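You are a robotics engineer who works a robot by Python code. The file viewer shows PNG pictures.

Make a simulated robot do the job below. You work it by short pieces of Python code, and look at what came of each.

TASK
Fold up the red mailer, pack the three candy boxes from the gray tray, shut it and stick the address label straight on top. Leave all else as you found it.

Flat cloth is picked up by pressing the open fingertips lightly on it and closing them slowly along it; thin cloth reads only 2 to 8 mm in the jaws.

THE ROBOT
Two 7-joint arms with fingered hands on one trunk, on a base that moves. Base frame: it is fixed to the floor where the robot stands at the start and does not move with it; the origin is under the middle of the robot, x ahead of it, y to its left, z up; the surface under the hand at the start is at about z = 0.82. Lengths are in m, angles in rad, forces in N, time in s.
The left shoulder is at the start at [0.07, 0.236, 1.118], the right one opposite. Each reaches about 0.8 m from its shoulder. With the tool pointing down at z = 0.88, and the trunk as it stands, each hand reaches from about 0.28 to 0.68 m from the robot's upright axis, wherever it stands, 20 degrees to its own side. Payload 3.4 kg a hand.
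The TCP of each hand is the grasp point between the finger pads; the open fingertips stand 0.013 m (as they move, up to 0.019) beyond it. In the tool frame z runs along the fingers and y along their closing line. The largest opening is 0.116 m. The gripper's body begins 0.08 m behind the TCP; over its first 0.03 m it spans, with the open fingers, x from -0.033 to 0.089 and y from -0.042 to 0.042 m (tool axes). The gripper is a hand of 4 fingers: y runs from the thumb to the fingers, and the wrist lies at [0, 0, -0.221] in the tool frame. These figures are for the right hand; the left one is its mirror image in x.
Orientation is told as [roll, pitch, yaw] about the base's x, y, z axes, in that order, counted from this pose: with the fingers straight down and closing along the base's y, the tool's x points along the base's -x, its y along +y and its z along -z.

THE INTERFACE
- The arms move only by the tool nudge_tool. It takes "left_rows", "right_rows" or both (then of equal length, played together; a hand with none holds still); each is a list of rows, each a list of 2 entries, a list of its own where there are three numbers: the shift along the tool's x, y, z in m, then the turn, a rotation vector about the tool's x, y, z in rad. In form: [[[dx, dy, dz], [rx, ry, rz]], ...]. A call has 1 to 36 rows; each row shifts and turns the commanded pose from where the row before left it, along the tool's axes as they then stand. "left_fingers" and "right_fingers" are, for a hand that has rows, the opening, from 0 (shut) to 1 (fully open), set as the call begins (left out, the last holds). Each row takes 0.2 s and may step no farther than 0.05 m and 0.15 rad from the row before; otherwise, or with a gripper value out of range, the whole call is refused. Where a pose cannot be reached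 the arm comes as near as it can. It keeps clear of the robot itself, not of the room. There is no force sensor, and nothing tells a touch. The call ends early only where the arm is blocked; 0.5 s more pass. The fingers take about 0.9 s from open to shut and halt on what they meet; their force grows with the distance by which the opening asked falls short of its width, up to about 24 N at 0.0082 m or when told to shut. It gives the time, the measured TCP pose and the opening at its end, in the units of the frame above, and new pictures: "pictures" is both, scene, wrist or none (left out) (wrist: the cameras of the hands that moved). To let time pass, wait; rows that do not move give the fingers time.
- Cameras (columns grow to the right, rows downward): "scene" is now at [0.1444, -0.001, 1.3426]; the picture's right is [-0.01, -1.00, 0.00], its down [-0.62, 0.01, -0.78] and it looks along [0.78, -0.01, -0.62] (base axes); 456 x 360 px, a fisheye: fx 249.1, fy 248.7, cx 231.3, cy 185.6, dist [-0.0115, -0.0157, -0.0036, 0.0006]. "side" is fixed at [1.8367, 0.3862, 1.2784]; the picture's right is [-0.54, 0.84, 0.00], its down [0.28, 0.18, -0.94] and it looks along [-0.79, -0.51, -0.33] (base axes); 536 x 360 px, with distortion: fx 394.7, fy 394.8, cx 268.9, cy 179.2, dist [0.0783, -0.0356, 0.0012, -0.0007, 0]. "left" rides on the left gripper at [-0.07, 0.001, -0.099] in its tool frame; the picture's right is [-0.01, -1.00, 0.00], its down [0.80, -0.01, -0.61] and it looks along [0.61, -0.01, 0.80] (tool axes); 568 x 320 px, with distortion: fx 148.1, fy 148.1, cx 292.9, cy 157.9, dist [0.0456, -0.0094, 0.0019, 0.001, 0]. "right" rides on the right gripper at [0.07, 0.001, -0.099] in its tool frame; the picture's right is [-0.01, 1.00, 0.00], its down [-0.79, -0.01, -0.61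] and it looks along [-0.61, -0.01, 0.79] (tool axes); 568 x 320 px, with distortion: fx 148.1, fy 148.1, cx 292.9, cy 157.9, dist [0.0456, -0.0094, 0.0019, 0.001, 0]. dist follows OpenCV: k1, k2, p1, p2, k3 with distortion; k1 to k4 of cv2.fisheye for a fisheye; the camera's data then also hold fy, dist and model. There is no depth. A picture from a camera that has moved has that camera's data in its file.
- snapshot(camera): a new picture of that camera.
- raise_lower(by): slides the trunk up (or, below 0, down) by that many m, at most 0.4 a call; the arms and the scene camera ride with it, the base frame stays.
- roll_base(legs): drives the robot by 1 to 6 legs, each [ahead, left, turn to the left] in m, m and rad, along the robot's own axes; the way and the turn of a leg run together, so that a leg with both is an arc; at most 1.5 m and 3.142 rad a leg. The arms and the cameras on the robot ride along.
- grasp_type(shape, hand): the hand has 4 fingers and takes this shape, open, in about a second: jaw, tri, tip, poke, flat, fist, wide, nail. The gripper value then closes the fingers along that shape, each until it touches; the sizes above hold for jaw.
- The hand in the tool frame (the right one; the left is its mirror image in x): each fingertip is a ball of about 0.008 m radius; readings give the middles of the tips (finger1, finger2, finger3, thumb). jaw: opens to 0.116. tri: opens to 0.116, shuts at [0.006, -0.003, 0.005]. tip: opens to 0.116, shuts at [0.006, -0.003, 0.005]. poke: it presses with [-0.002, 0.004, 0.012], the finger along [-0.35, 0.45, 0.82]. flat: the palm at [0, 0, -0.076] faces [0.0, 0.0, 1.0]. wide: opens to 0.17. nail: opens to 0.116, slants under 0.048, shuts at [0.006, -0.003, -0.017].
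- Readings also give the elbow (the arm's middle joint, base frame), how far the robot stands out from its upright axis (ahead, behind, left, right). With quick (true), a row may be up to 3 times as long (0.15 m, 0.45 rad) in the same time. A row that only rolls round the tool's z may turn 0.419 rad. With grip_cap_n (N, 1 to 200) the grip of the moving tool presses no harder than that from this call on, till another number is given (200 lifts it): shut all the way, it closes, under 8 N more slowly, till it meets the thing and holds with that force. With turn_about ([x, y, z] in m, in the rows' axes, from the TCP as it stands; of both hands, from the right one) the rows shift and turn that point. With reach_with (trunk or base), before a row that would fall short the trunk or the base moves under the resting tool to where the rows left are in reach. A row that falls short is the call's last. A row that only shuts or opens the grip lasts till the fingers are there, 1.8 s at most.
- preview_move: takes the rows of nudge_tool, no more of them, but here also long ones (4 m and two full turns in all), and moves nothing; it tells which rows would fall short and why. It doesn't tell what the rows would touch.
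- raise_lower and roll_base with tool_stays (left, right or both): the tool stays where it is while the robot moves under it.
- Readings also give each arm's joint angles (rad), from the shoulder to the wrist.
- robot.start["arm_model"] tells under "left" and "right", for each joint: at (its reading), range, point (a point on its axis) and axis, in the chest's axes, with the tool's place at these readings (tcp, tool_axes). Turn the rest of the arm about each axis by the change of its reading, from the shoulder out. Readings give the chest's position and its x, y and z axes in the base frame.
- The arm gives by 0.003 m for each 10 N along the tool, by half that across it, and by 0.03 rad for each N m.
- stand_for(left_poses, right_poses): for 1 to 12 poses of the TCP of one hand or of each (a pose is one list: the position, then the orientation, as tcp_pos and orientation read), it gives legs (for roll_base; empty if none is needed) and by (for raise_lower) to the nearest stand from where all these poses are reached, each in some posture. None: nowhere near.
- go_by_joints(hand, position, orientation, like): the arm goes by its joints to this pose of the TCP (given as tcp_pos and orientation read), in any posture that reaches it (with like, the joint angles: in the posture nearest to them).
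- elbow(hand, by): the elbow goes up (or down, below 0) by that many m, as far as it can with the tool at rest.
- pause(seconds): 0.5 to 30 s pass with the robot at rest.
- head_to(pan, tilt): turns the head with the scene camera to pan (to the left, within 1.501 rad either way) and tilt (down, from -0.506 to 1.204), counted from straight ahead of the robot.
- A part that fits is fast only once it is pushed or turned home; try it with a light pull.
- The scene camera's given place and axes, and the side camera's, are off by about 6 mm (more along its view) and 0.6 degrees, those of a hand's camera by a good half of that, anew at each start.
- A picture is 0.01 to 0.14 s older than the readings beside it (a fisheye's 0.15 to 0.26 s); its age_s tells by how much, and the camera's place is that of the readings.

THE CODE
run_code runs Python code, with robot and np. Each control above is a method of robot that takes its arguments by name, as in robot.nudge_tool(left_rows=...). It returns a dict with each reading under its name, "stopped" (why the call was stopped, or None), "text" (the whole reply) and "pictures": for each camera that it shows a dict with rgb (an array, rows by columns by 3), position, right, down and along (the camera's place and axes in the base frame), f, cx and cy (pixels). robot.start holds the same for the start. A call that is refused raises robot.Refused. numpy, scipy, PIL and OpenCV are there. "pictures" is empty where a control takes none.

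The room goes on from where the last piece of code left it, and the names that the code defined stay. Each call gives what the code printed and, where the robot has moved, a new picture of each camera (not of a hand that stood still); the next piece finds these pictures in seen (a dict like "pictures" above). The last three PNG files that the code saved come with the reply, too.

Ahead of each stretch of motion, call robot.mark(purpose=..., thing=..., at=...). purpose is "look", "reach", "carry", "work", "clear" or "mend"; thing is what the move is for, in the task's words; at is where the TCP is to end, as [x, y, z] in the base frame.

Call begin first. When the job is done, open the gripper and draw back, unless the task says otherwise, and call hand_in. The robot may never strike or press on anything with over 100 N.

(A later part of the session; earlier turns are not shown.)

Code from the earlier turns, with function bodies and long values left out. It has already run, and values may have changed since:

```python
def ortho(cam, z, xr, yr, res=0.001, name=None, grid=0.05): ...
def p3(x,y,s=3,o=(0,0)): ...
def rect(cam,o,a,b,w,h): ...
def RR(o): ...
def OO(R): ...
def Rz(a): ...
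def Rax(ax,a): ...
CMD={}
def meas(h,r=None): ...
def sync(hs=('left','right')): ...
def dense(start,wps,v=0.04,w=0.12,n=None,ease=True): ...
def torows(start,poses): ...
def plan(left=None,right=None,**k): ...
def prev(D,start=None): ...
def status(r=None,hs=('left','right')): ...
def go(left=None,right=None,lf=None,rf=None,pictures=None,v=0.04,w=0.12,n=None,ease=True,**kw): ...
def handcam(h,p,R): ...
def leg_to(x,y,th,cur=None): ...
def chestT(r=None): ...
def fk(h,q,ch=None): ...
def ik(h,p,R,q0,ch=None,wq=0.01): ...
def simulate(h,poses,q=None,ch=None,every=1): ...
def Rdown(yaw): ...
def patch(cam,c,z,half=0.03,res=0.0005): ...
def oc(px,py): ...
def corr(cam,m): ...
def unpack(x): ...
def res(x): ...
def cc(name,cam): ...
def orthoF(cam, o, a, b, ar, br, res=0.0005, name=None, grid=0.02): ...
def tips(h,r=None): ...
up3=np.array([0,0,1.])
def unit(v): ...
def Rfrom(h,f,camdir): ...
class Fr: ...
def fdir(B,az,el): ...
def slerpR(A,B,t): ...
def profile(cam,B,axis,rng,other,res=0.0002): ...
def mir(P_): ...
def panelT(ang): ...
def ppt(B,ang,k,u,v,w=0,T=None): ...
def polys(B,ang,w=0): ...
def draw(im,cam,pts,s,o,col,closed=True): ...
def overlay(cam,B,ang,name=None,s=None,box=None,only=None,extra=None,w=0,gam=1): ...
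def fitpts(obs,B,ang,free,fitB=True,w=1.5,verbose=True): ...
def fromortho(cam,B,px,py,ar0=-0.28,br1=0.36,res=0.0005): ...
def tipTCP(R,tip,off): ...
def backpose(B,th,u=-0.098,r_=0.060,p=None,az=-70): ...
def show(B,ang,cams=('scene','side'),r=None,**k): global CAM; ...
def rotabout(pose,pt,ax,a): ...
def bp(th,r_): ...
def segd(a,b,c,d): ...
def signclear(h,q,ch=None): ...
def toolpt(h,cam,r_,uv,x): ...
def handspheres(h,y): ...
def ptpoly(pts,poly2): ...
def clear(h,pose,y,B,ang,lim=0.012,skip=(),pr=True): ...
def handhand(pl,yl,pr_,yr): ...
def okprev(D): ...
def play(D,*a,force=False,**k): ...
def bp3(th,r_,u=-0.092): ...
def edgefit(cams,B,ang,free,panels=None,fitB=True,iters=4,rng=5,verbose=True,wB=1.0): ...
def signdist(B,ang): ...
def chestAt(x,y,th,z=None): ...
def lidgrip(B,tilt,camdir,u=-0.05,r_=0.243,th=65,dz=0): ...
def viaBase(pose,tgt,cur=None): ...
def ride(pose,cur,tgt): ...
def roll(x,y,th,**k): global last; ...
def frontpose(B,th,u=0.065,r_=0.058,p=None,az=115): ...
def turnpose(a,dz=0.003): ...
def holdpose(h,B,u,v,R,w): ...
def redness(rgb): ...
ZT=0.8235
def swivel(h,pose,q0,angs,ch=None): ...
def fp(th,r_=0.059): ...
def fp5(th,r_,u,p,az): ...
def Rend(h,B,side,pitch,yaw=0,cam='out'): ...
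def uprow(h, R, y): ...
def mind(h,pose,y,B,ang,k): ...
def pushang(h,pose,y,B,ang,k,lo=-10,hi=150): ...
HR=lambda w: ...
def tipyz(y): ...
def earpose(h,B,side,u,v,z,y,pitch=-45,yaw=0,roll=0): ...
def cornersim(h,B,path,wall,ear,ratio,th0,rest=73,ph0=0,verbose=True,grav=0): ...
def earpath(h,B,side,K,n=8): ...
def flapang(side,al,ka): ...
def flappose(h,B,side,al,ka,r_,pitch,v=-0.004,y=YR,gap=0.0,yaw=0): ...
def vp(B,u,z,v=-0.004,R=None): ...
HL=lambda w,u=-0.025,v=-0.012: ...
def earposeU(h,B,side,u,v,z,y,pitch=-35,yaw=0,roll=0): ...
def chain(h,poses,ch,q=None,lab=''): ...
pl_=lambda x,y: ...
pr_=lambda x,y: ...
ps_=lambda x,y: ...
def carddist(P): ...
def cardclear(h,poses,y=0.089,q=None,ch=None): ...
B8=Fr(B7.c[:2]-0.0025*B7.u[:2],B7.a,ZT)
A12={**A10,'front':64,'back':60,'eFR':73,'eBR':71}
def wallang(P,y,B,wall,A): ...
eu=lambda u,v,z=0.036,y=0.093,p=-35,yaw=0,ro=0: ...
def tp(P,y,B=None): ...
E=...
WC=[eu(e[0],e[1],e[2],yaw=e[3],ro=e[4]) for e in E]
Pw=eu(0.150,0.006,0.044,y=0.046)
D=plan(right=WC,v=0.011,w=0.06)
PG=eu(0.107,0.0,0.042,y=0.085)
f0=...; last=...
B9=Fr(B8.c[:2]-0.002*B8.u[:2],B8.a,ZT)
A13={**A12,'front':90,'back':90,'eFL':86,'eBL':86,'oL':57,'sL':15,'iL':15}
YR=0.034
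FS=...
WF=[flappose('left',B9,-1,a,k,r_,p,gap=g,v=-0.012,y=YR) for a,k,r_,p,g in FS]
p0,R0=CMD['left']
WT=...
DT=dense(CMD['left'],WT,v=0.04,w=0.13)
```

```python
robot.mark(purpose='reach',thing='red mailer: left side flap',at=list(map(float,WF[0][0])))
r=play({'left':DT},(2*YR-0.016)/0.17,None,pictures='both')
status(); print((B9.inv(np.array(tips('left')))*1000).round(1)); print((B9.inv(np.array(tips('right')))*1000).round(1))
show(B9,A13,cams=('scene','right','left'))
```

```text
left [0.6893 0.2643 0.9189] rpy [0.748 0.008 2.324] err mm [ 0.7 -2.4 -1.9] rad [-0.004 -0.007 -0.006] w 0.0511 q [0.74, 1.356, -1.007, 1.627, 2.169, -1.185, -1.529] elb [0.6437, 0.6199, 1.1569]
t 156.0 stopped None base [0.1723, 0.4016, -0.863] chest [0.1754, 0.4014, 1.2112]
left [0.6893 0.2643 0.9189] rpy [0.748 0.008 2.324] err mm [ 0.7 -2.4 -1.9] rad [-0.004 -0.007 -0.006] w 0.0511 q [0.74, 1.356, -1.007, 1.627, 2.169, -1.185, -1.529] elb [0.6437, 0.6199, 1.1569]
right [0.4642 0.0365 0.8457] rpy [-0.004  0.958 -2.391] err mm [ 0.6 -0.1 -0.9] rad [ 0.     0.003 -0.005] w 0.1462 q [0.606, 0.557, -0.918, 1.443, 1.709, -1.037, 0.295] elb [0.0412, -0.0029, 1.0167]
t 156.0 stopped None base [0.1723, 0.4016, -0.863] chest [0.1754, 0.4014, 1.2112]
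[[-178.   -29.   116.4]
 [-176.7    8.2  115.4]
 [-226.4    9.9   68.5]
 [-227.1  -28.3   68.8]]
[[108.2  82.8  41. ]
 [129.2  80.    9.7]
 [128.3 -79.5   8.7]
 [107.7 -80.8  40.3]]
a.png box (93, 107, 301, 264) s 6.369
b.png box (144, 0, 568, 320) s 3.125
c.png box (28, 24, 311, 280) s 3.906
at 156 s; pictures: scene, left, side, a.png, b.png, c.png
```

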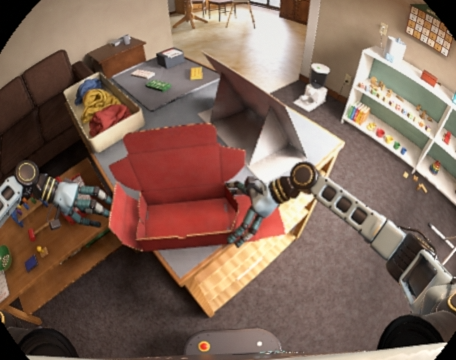

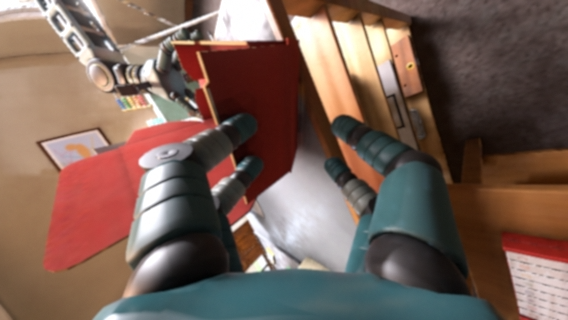

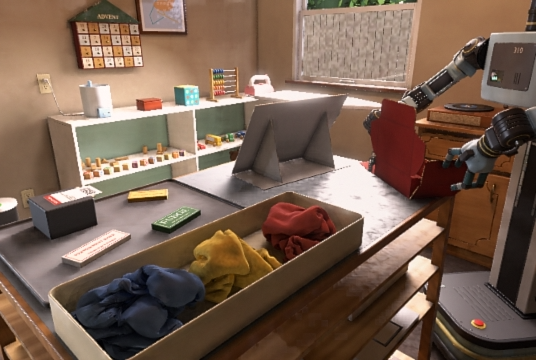

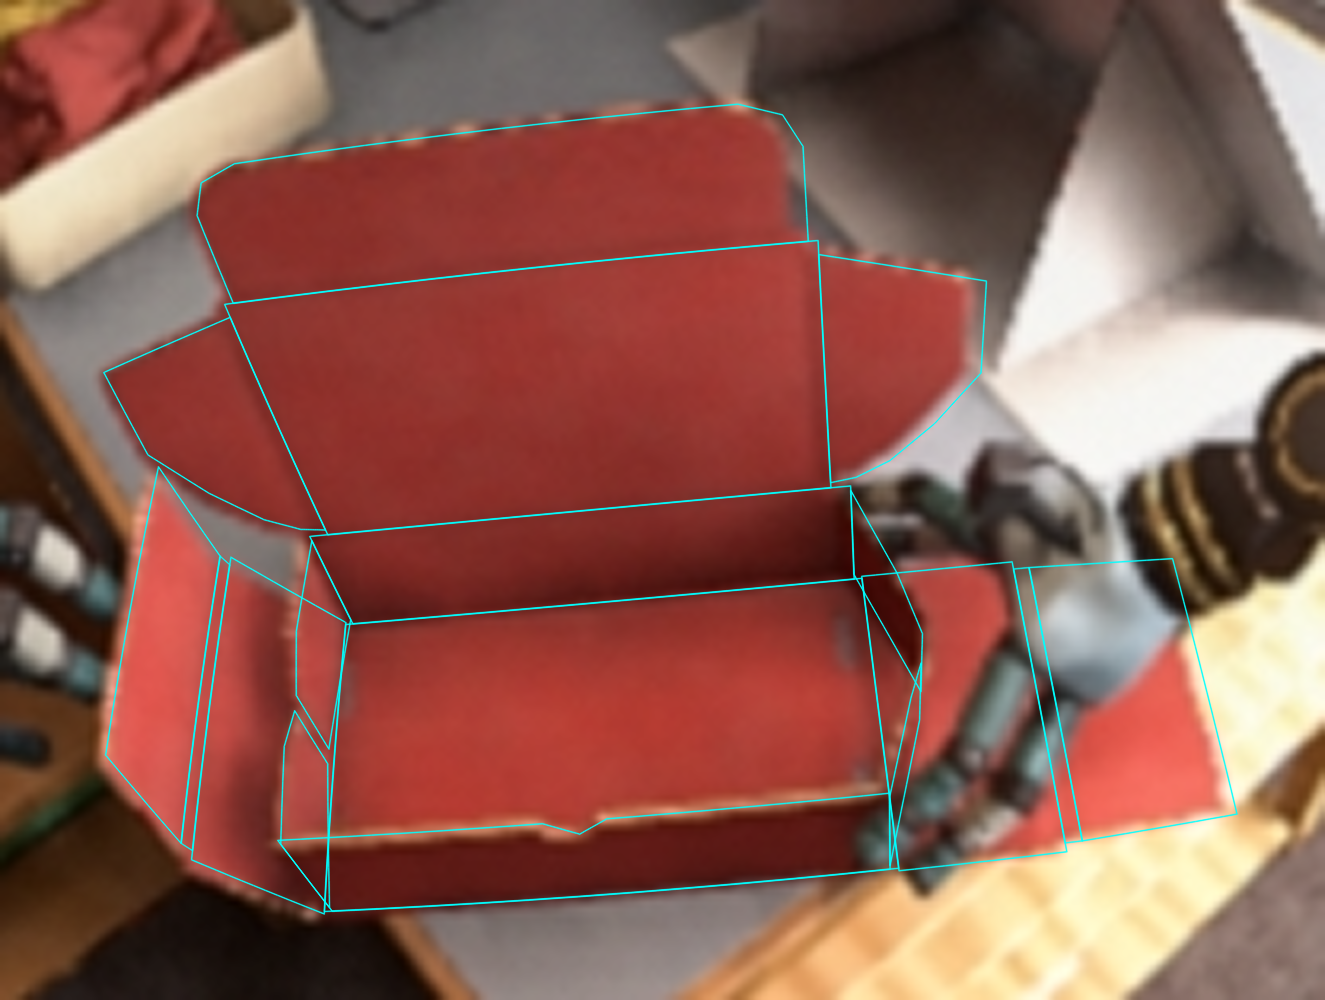

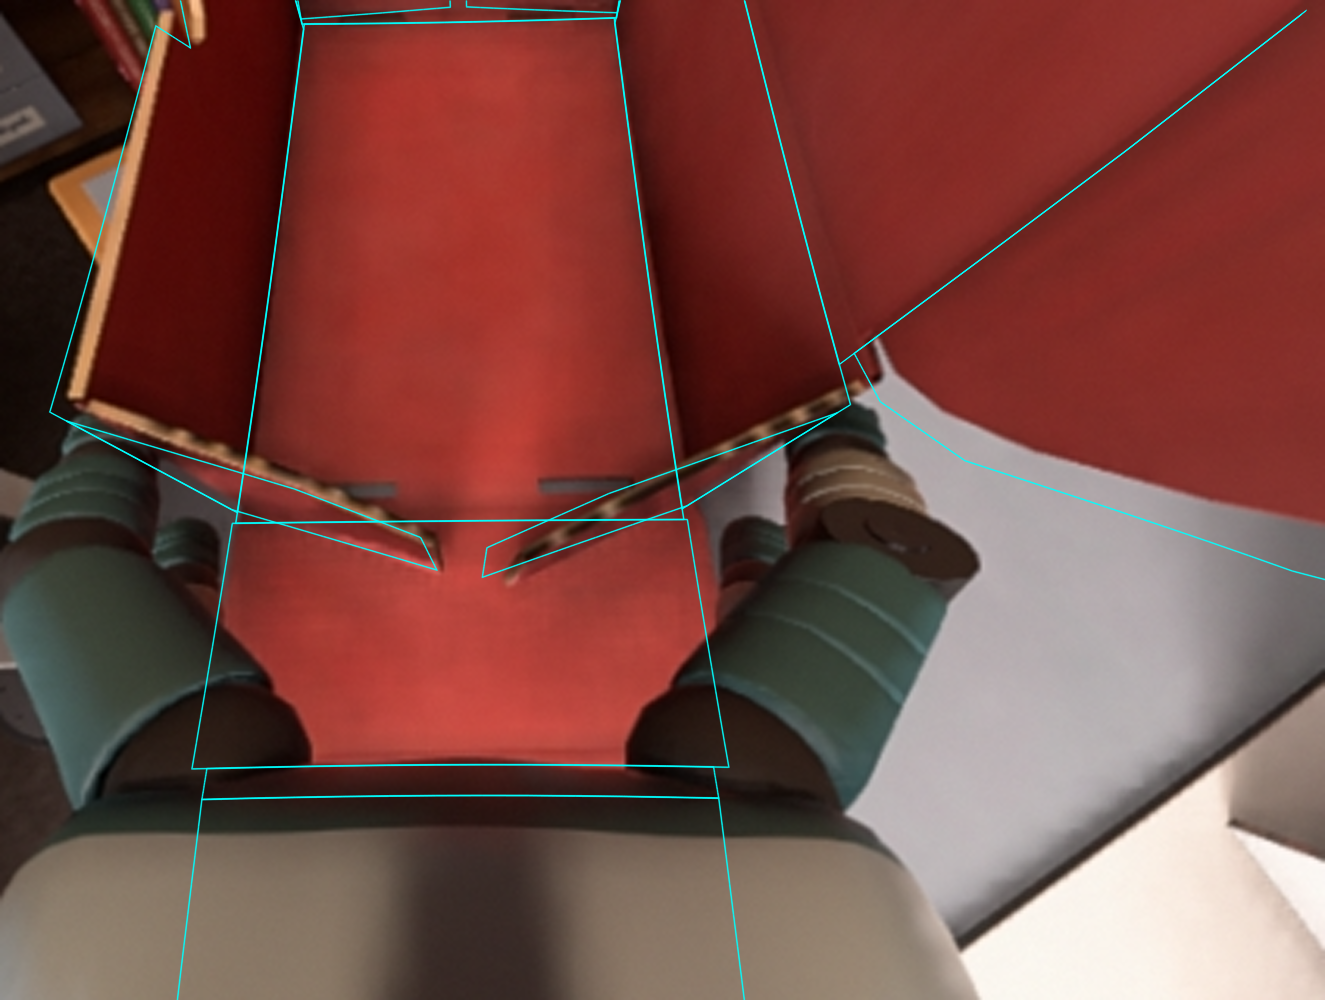

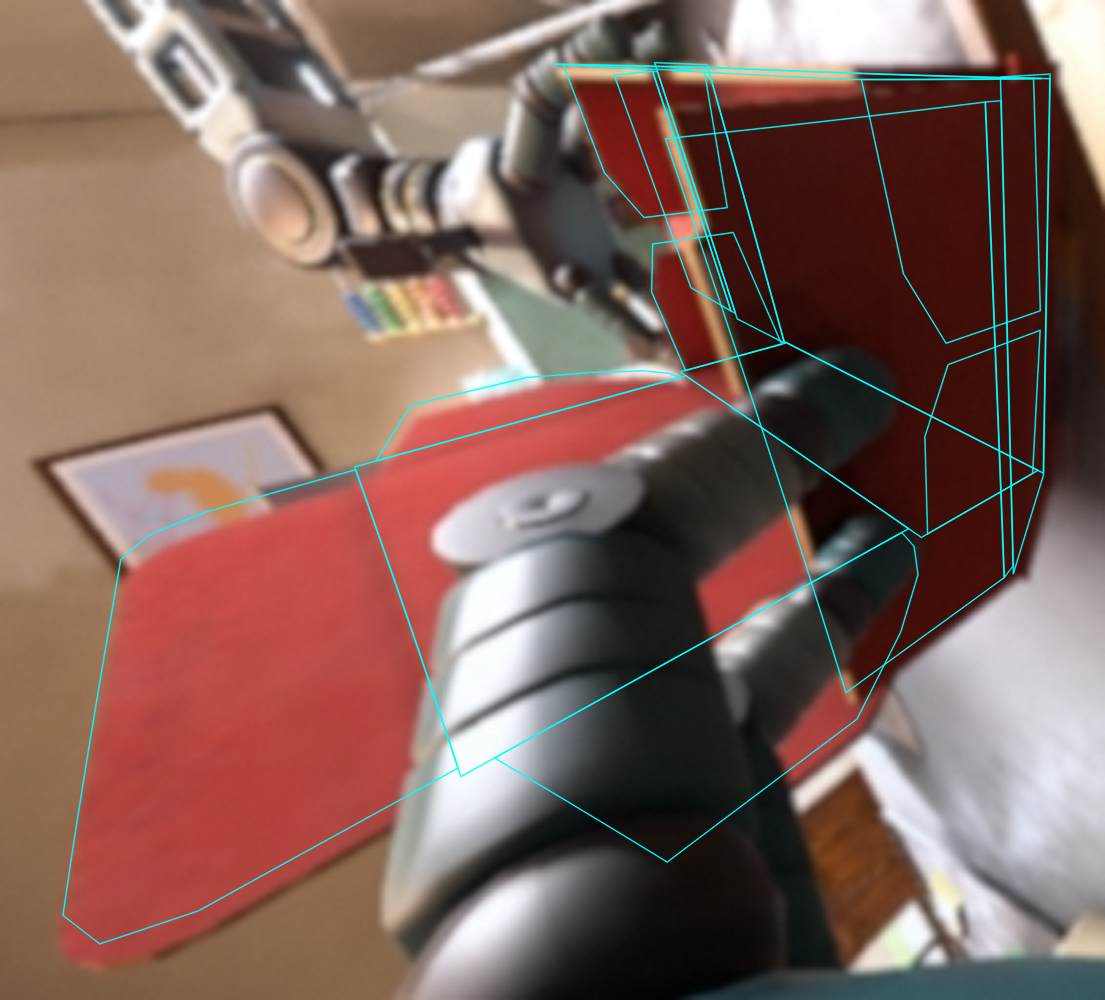

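```python
B10=Fr(B9.c[:2]-0.002*B9.u[:2]+0.001*B9.v[:2],B9.a,ZT)
WF=[flappose('left',B10,-1,a,k,r_,p,gap=g,v=-0.012,y=YR) for a,k,r_,p,g in FS]
robot.mark(purpose='work',thing='red mailer: roll the left side wall over the ears',at=list(map(float,B10.p(-0.115,-0.012,0.03))))
r=go(left=WF[1:5],v=0.016,w=0.08,pictures='both')
status(); print((B10.inv(np.array(tips('left')))*1000).round(1)); print((B10.inv(np.array(tips('right')))*1000).round(1))
show(B10,{**A13,'eFL':90,'eBL':90,**flapang(-1,90,64)},cams=('scene','right','left'))
```

```text
left [0.6217 0.1981 0.9244] rpy [0.16  0.01  2.326] err mm [ 0.8 -3.   0.1] rad [-0.009 -0.005 -0.004] w 0.051 q [1.075, 1.028, -1.201, 1.939, 1.405, -1.47, -0.661] elb [0.665, 0.5271, 1.14]
t 158.3 stopped None base [0.1723, 0.4016, -0.863] chest [0.177, 0.4, 1.2103]
left [0.6217 0.1981 0.9244] rpy [0.16  0.01  2.326] err mm [ 0.8 -3.   0.1] rad [-0.009 -0.005 -0.004] w 0.051 q [1.075, 1.028, -1.201, 1.939, 1.405, -1.47, -0.661] elb [0.665, 0.5271, 1.14]
right [0.4638 0.0362 0.8455] rpy [-0.003  0.961 -2.389] err mm [ 0.2 -0.4 -1.1] rad [ 0.002  0.    -0.004] w 0.1453 q [0.606, 0.559, -0.916, 1.447, 1.709, -1.037, 0.295] elb [0.0415, 0.0019, 1.0158]
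t 158.3 stopped None base [0.1723, 0.4016, -0.863] chest [0.177, 0.4, 1.2103]
[[ -74.1  -28.6  101. ]
 [ -73.9    8.9  101.7]
 [-141.3   10.3   90.3]
 [-141.5  -27.9   90.7]]
[[112.2  82.1  40.7]
 [131.6  79.    9.5]
 [130.9 -80.5   8.4]
 [110.4 -82.4  40.2]]
a.png box (92, 107, 300, 264) s 6.369
b.png box (144, 0, 568, 320) s 3.125
c.png box (0, 21, 380, 320) s 3.344
at 158 s; pictures: scene, left, side, a.png, b.png, c.png
```

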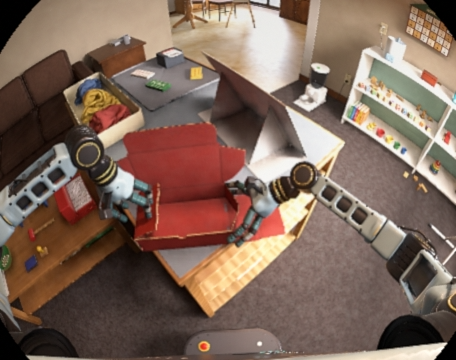

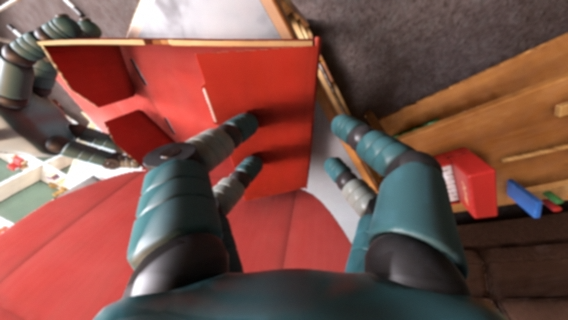

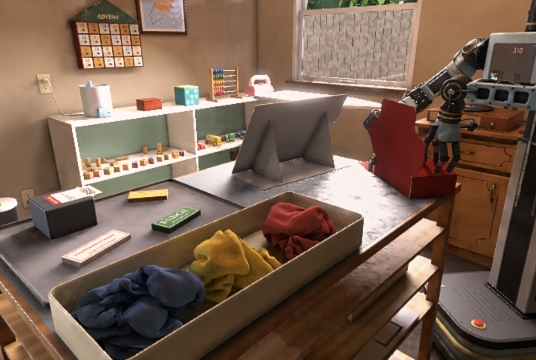

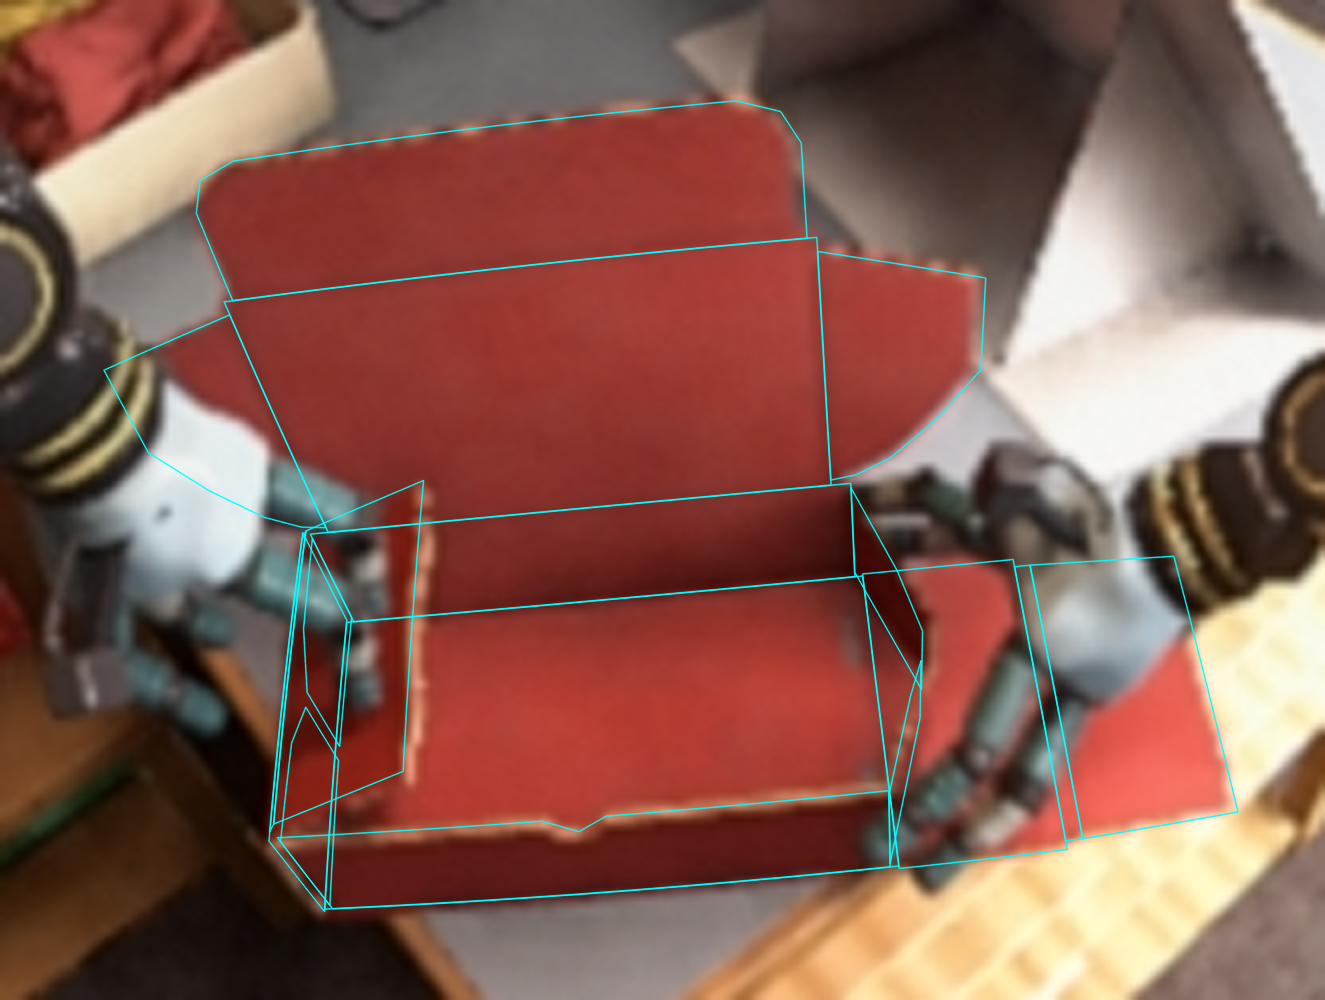

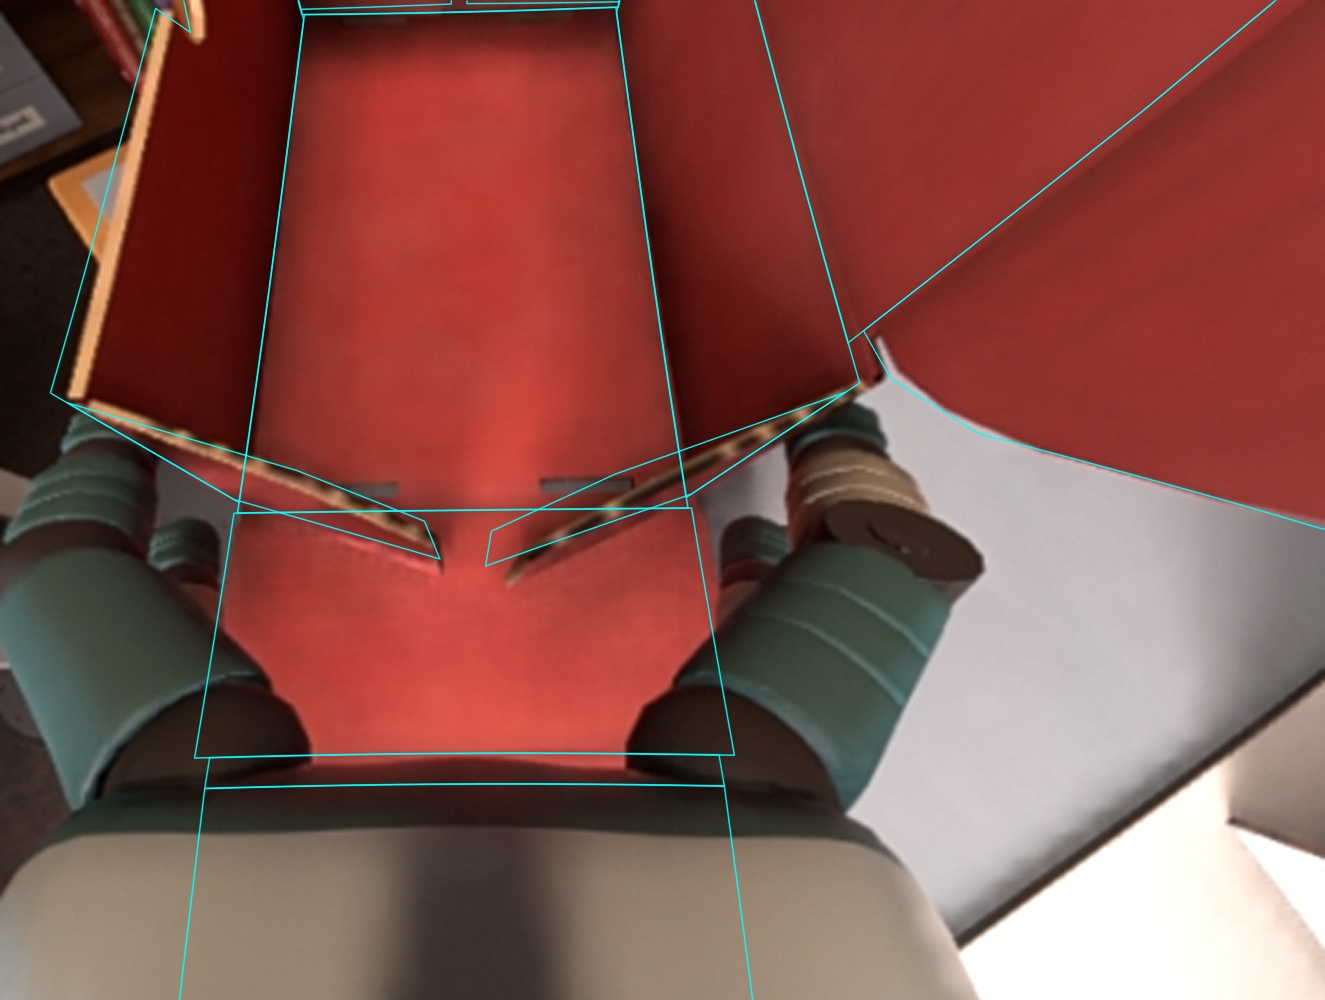

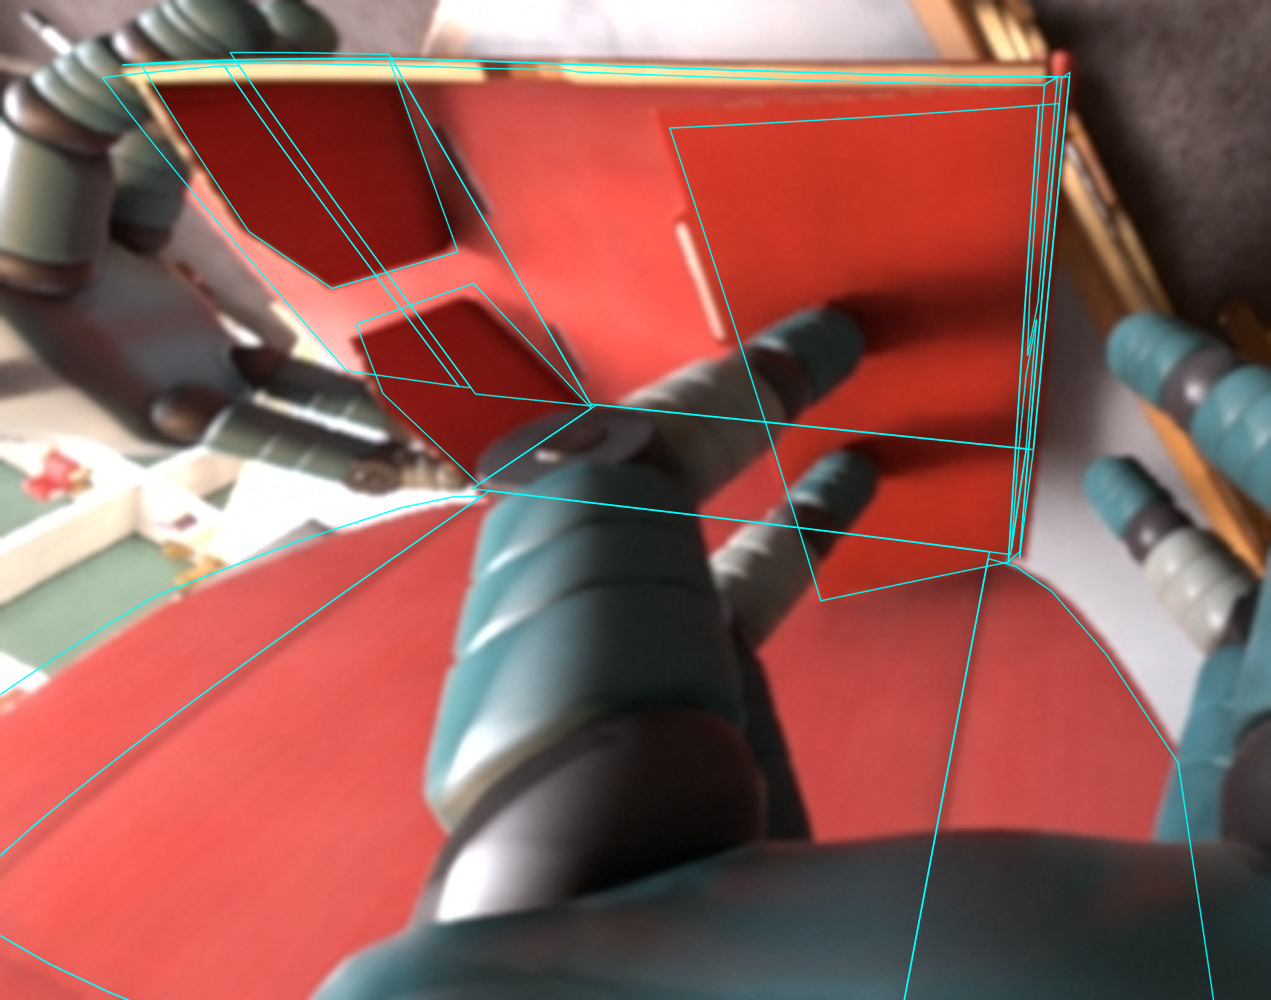

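```python
FS4=[(89.5,82,.047,-88),(89.5,96,.046,-90),(89.5,115,.045,-90),(89.5,134,.044,-90)]
W=[flappose('left',B10,-1,a,k,r_,p,v=-0.012,y=YR) for a,k,r_,p in FS4]
for f,P in zip(FS4,W):
    print(f,(B10.inv(P[0])*1000).round(0)); clear('left',P,YR,B10,{**A13,'eFL':90,'eBL':90,**flapang(-1,f[0],f[1])},lim=0.02)
r=go(left=W,v=0.009,w=0.08,pictures='both')
status(); print((B10.inv(np.array(tips('left')))*1000).round(1)); print((B10.inv(np.array(tips('right')))*1000).round(1))
show(B10,{**A13,'eFL':90,'eBL':90,**flapang(-1,90,132)},cams=('scene','right','left'))
```

```text
(89.5, 82, 0.047, -88) [-104.  -12.   91.]
   left oL: tipb- 17, tipc- 17 | sL: tipb- 17, tipc- 17 | iL: tipb+ 0, tipc+ 0, distb+ 6, distc+ 6
(89.5, 96, 0.046, -90) [-102.  -12.   81.]
   left eFL: tipc- 16 | oL: tipc- 9, tipb- 9, distc- 16, distb- 16 | sL: tipc- 9, tipb- 9, distc- 16, distb- 16 | iL: tipb+ 0, tipc+ 0, distc+ 7, distb+ 7
(89.5, 115, 0.045, -90) [-103.  -12.   65.]
   left eBL: tipb- 14, distb- 19 | eFL: tipc- 12, distc- 15, tipb- 17 | oL: tipb- 8, tipc- 8, distc- 10, distb- 10 | sL: tipb- 9, tipc- 9, distc- 10, distb- 10 | iL: tipb+ 0, tipc+ 0, distb+ 7, distc+ 7
(89.5, 134, 0.044, -90) [-109.  -12.   50.]
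   left eBL: tipb- 18 | eFL: tipc- 18, tipb- 20 | oL: tipc- 14, tipb- 14, distc- 16, distb- 16 | sL: distc- 20, distb- 20 | iL: tipb+ -0, tipc+ -0, distb+ 7, distc+ 7
left [0.6207 0.195  0.8749] rpy [-0.003  0.004  2.328] err mm [ 0.9 -5.   1.1] rad [-0.001 -0.005 -0.002] w 0.052 q [1.051, 0.904, -1.307, 1.868, 1.218, -1.515, -0.586] elb [0.6594, 0.5033, 1.1215]
t 160.4 stopped None base [0.1723, 0.4016, -0.863] chest [0.1766, 0.3998, 1.2103]
left [0.6207 0.195  0.8749] rpy [-0.003  0.004  2.328] err mm [ 0.9 -5.   1.1] rad [-0.001 -0.005 -0.002] w 0.052 q [1.051, 0.904, -1.307, 1.868, 1.218, -1.515, -0.586] elb [0.6594, 0.5033, 1.1215]
right [0.4647 0.0354 0.8459] rpy [-0.003  0.961 -2.391] err mm [ 1.1 -1.2 -0.7] rad [ 0.002  0.    -0.006] w 0.1453 q [0.606, 0.559, -0.916, 1.445, 1.709, -1.037, 0.295] elb [0.0415, 0.0019, 1.0158]
t 160.4 stopped None base [0.1723, 0.4016, -0.863] chest [0.1766, 0.3998, 1.2103]
[[ -71.3  -25.9   46.2]
 [ -71.7   11.5   46.4]
 [-139.8   11.7   46.1]
 [-139.8  -26.5   46.7]]
[[112.2  83.3  41.1]
 [131.6  80.2   9.9]
 [130.6 -79.3   8.8]
 [110.1 -81.2  40.6]]
a.png box (92, 107, 300, 264) s 6.369
b.png box (144, 0, 568, 320) s 3.125
c.png box (0, 26, 398, 320) s 3.401
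at 160 s; pictures: scene, left, side, a.png, b.png, c.png
```

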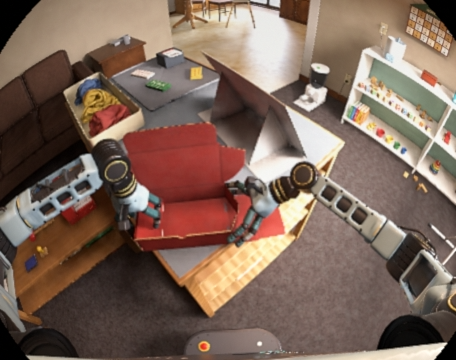

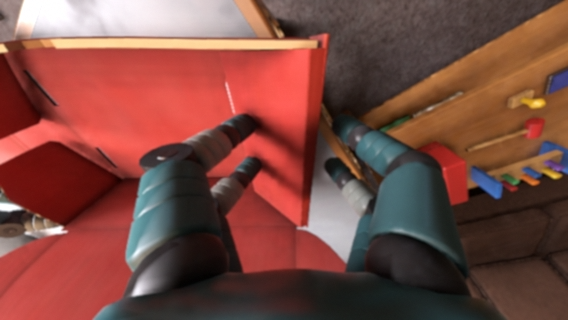

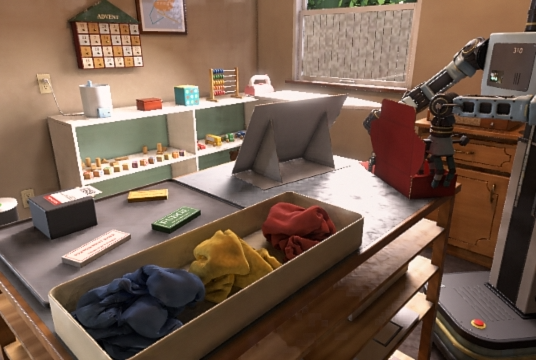

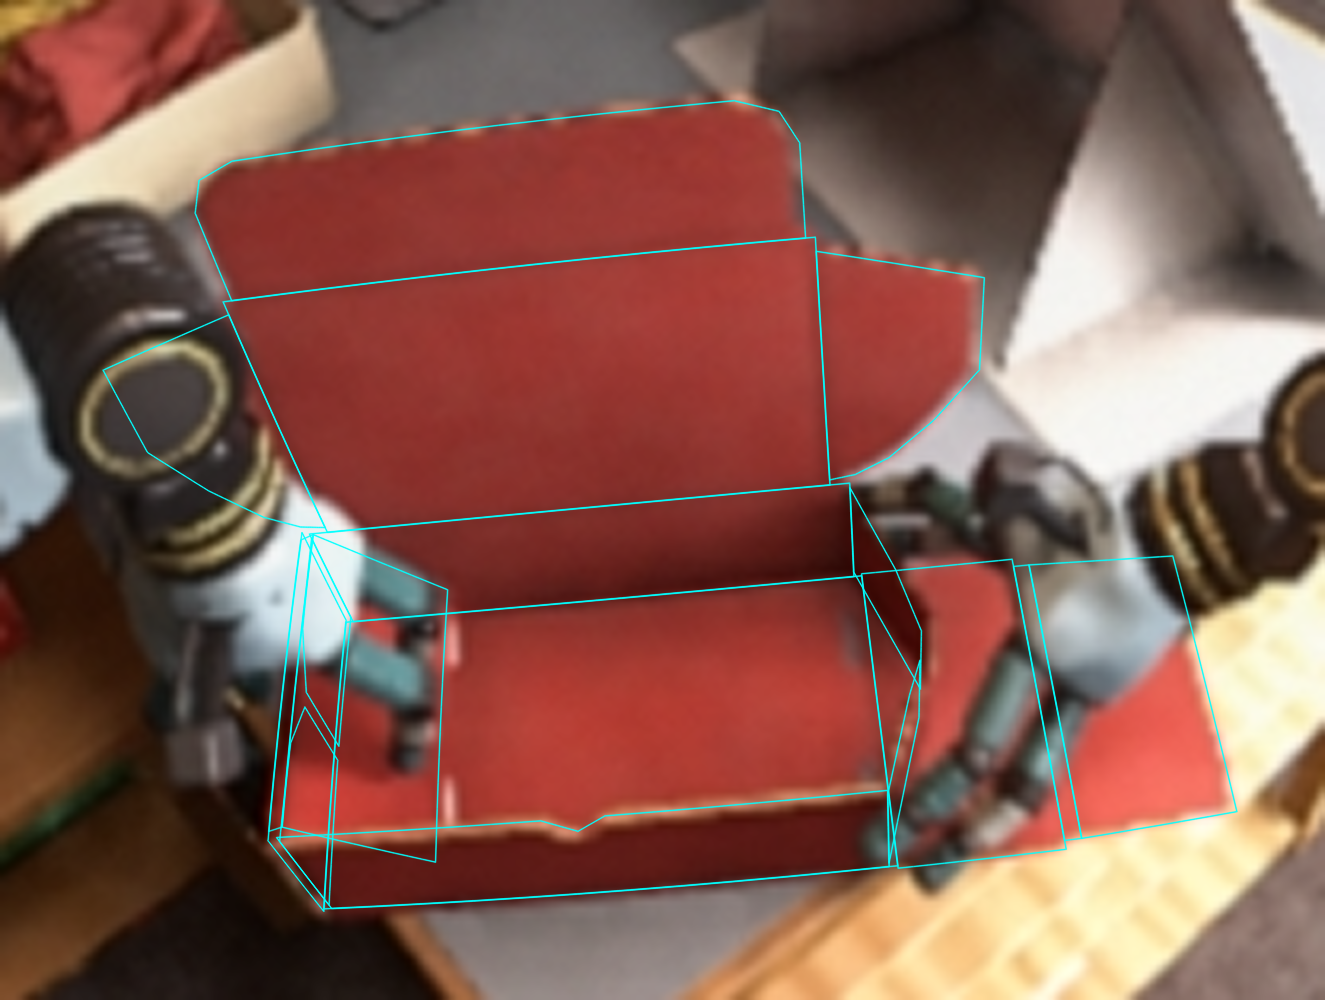

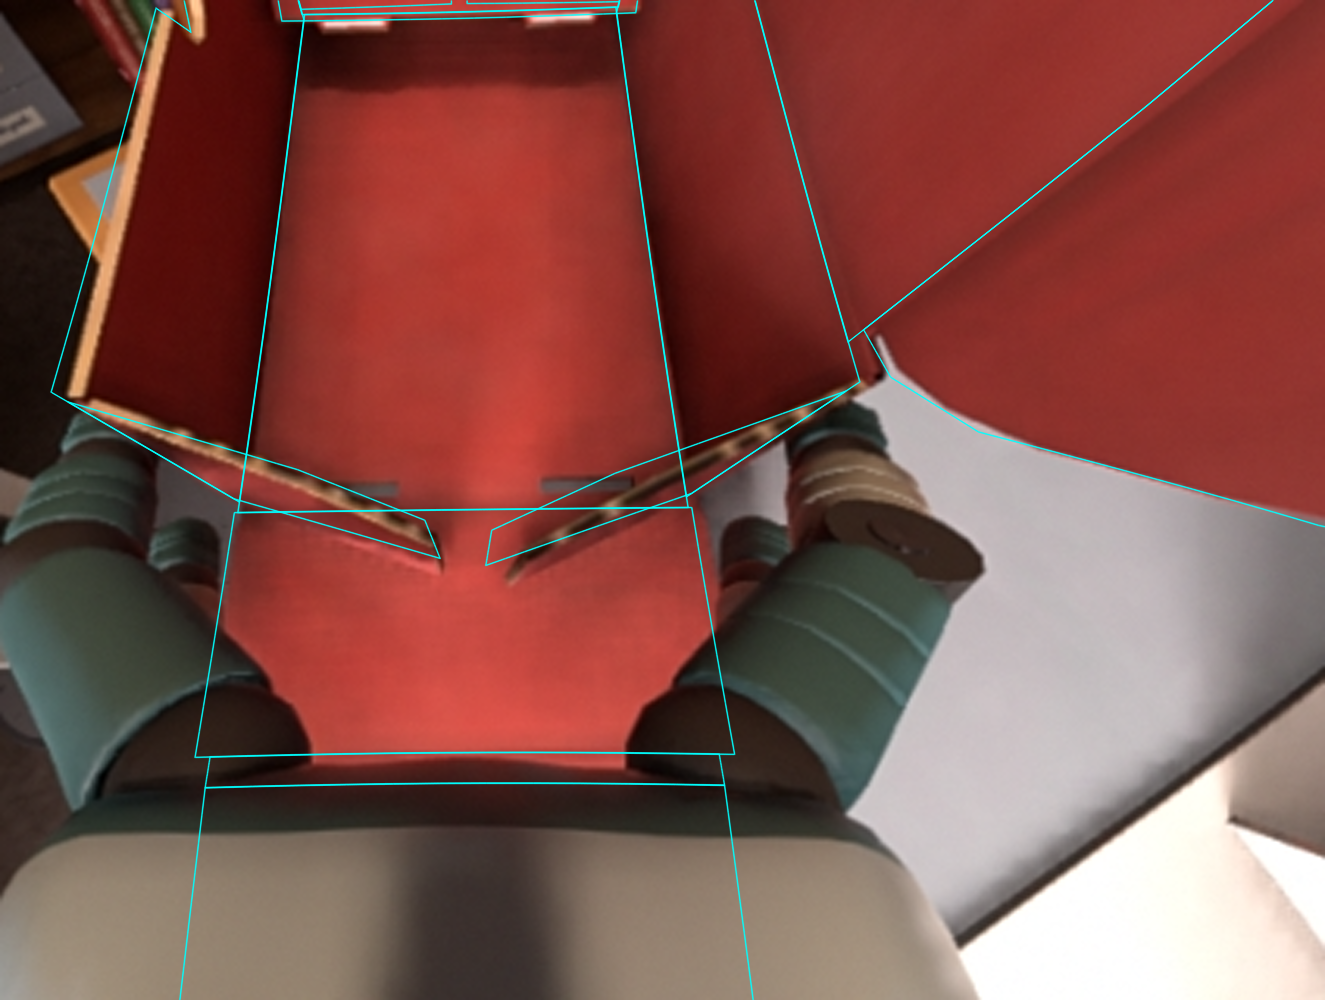

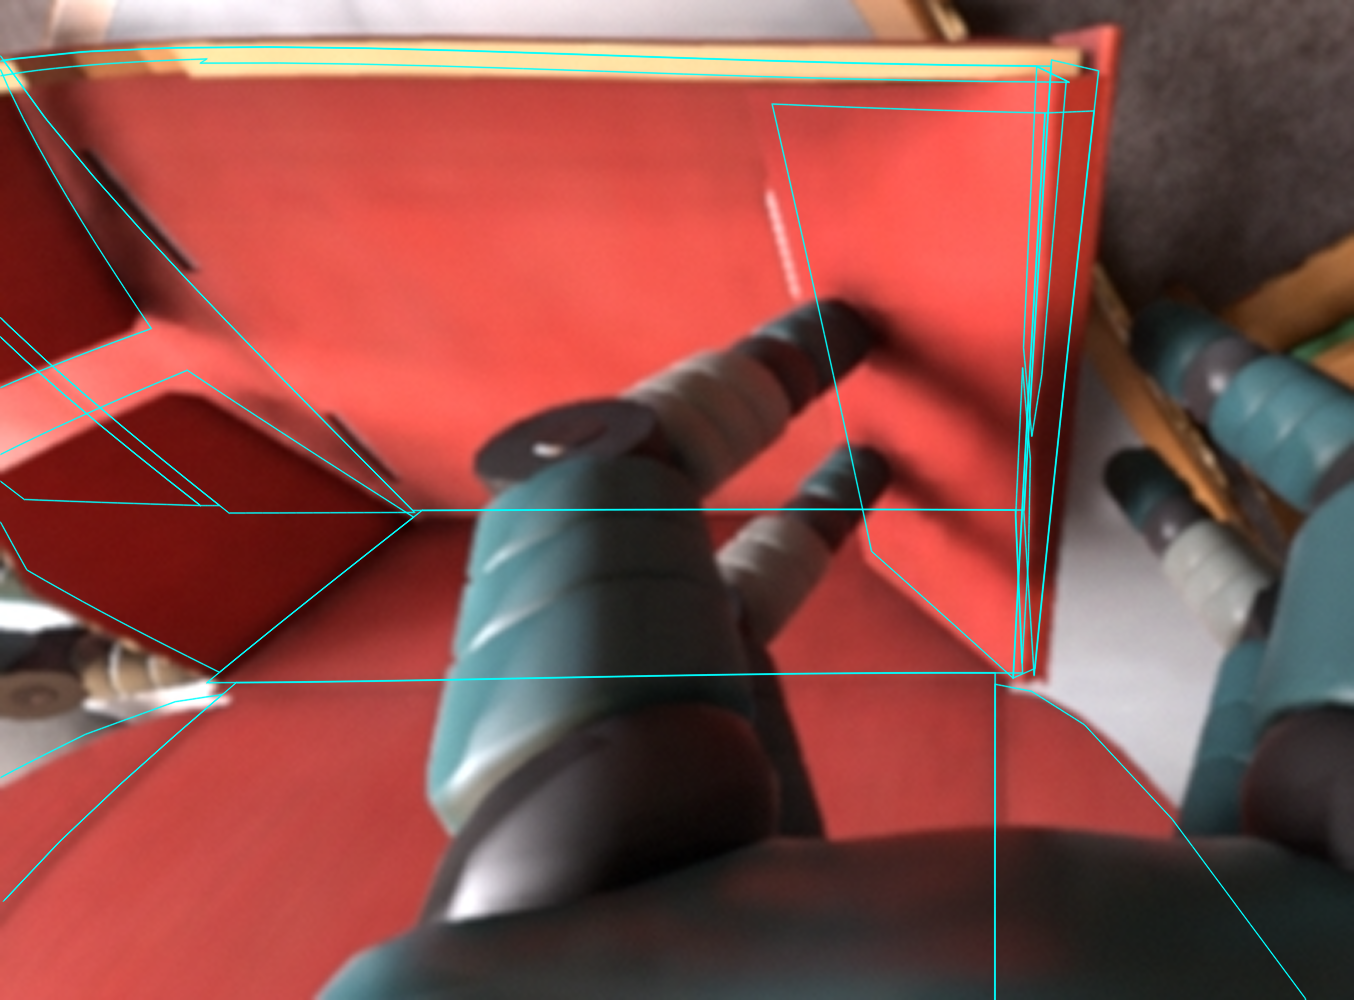

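```python
RV=CMD['left'][1]
def rep():
    t=B10.inv(np.array(tips('left')))*1000; print('t',last['time_s'],'w',last['left_gripper_width'],t.round(1).tolist())
for y,u,z in ((0.026,-0.110,0.036),(0.019,-0.114,0.028)):
    P=vp(B10,u,z,v=-0.012,R=RV)
    r=play({'left':dense(CMD['left'],[P],n=3)+[P]*2},(2*y-0.016)/0.17,None,quiet=True); rep()
status()
show(B10,{**A13,'eFL':90,'eBL':90,**flapang(-1,90,162)},cams=('scene','right','left'))
```

```text
t 161.9 w 0.0356 [[-82.7, -27.8, 37.0], [-83.0, 10.6, 36.7], [-131.3, 11.5, 36.3], [-132.3, -27.1, 37.1]]
t 163.7 w 0.0205 [[-92.6, -29.2, 29.7], [-93.7, 9.5, 29.9], [-127.4, 9.9, 29.5], [-126.8, -27.7, 29.8]]
left [0.6243 0.2005 0.8572] rpy [-0.006  0.008  2.328] err mm [ 0.7 -3.2  0.7] rad [-0.002 -0.01  -0.002] w 0.0205 q [1.051, 0.915, -1.353, 1.85, 1.204, -1.463, -0.595] elb [0.6596, 0.5051, 1.1182]
right [0.464  0.0345 0.845 ] rpy [-0.004  0.96  -2.395] err mm [ 0.4 -2.1 -1.6] rad [ 0.002  0.002 -0.009] w 0.145 q [0.606, 0.562, -0.915, 1.45, 1.709, -1.035, 0.3] elb [0.0416, -0.0055, 1.0131]
t 163.7 stopped None base [0.1723, 0.4016, -0.863] chest [0.1762, 0.4001, 1.2095]
a.png box (92, 106, 300, 264) s 6.329
b.png box (144, 0, 568, 320) s 3.125
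c.png box (0, 30, 405, 320) s 3.448
at 164 s; pictures: scene, left, side, a.png, b.png, c.png
```

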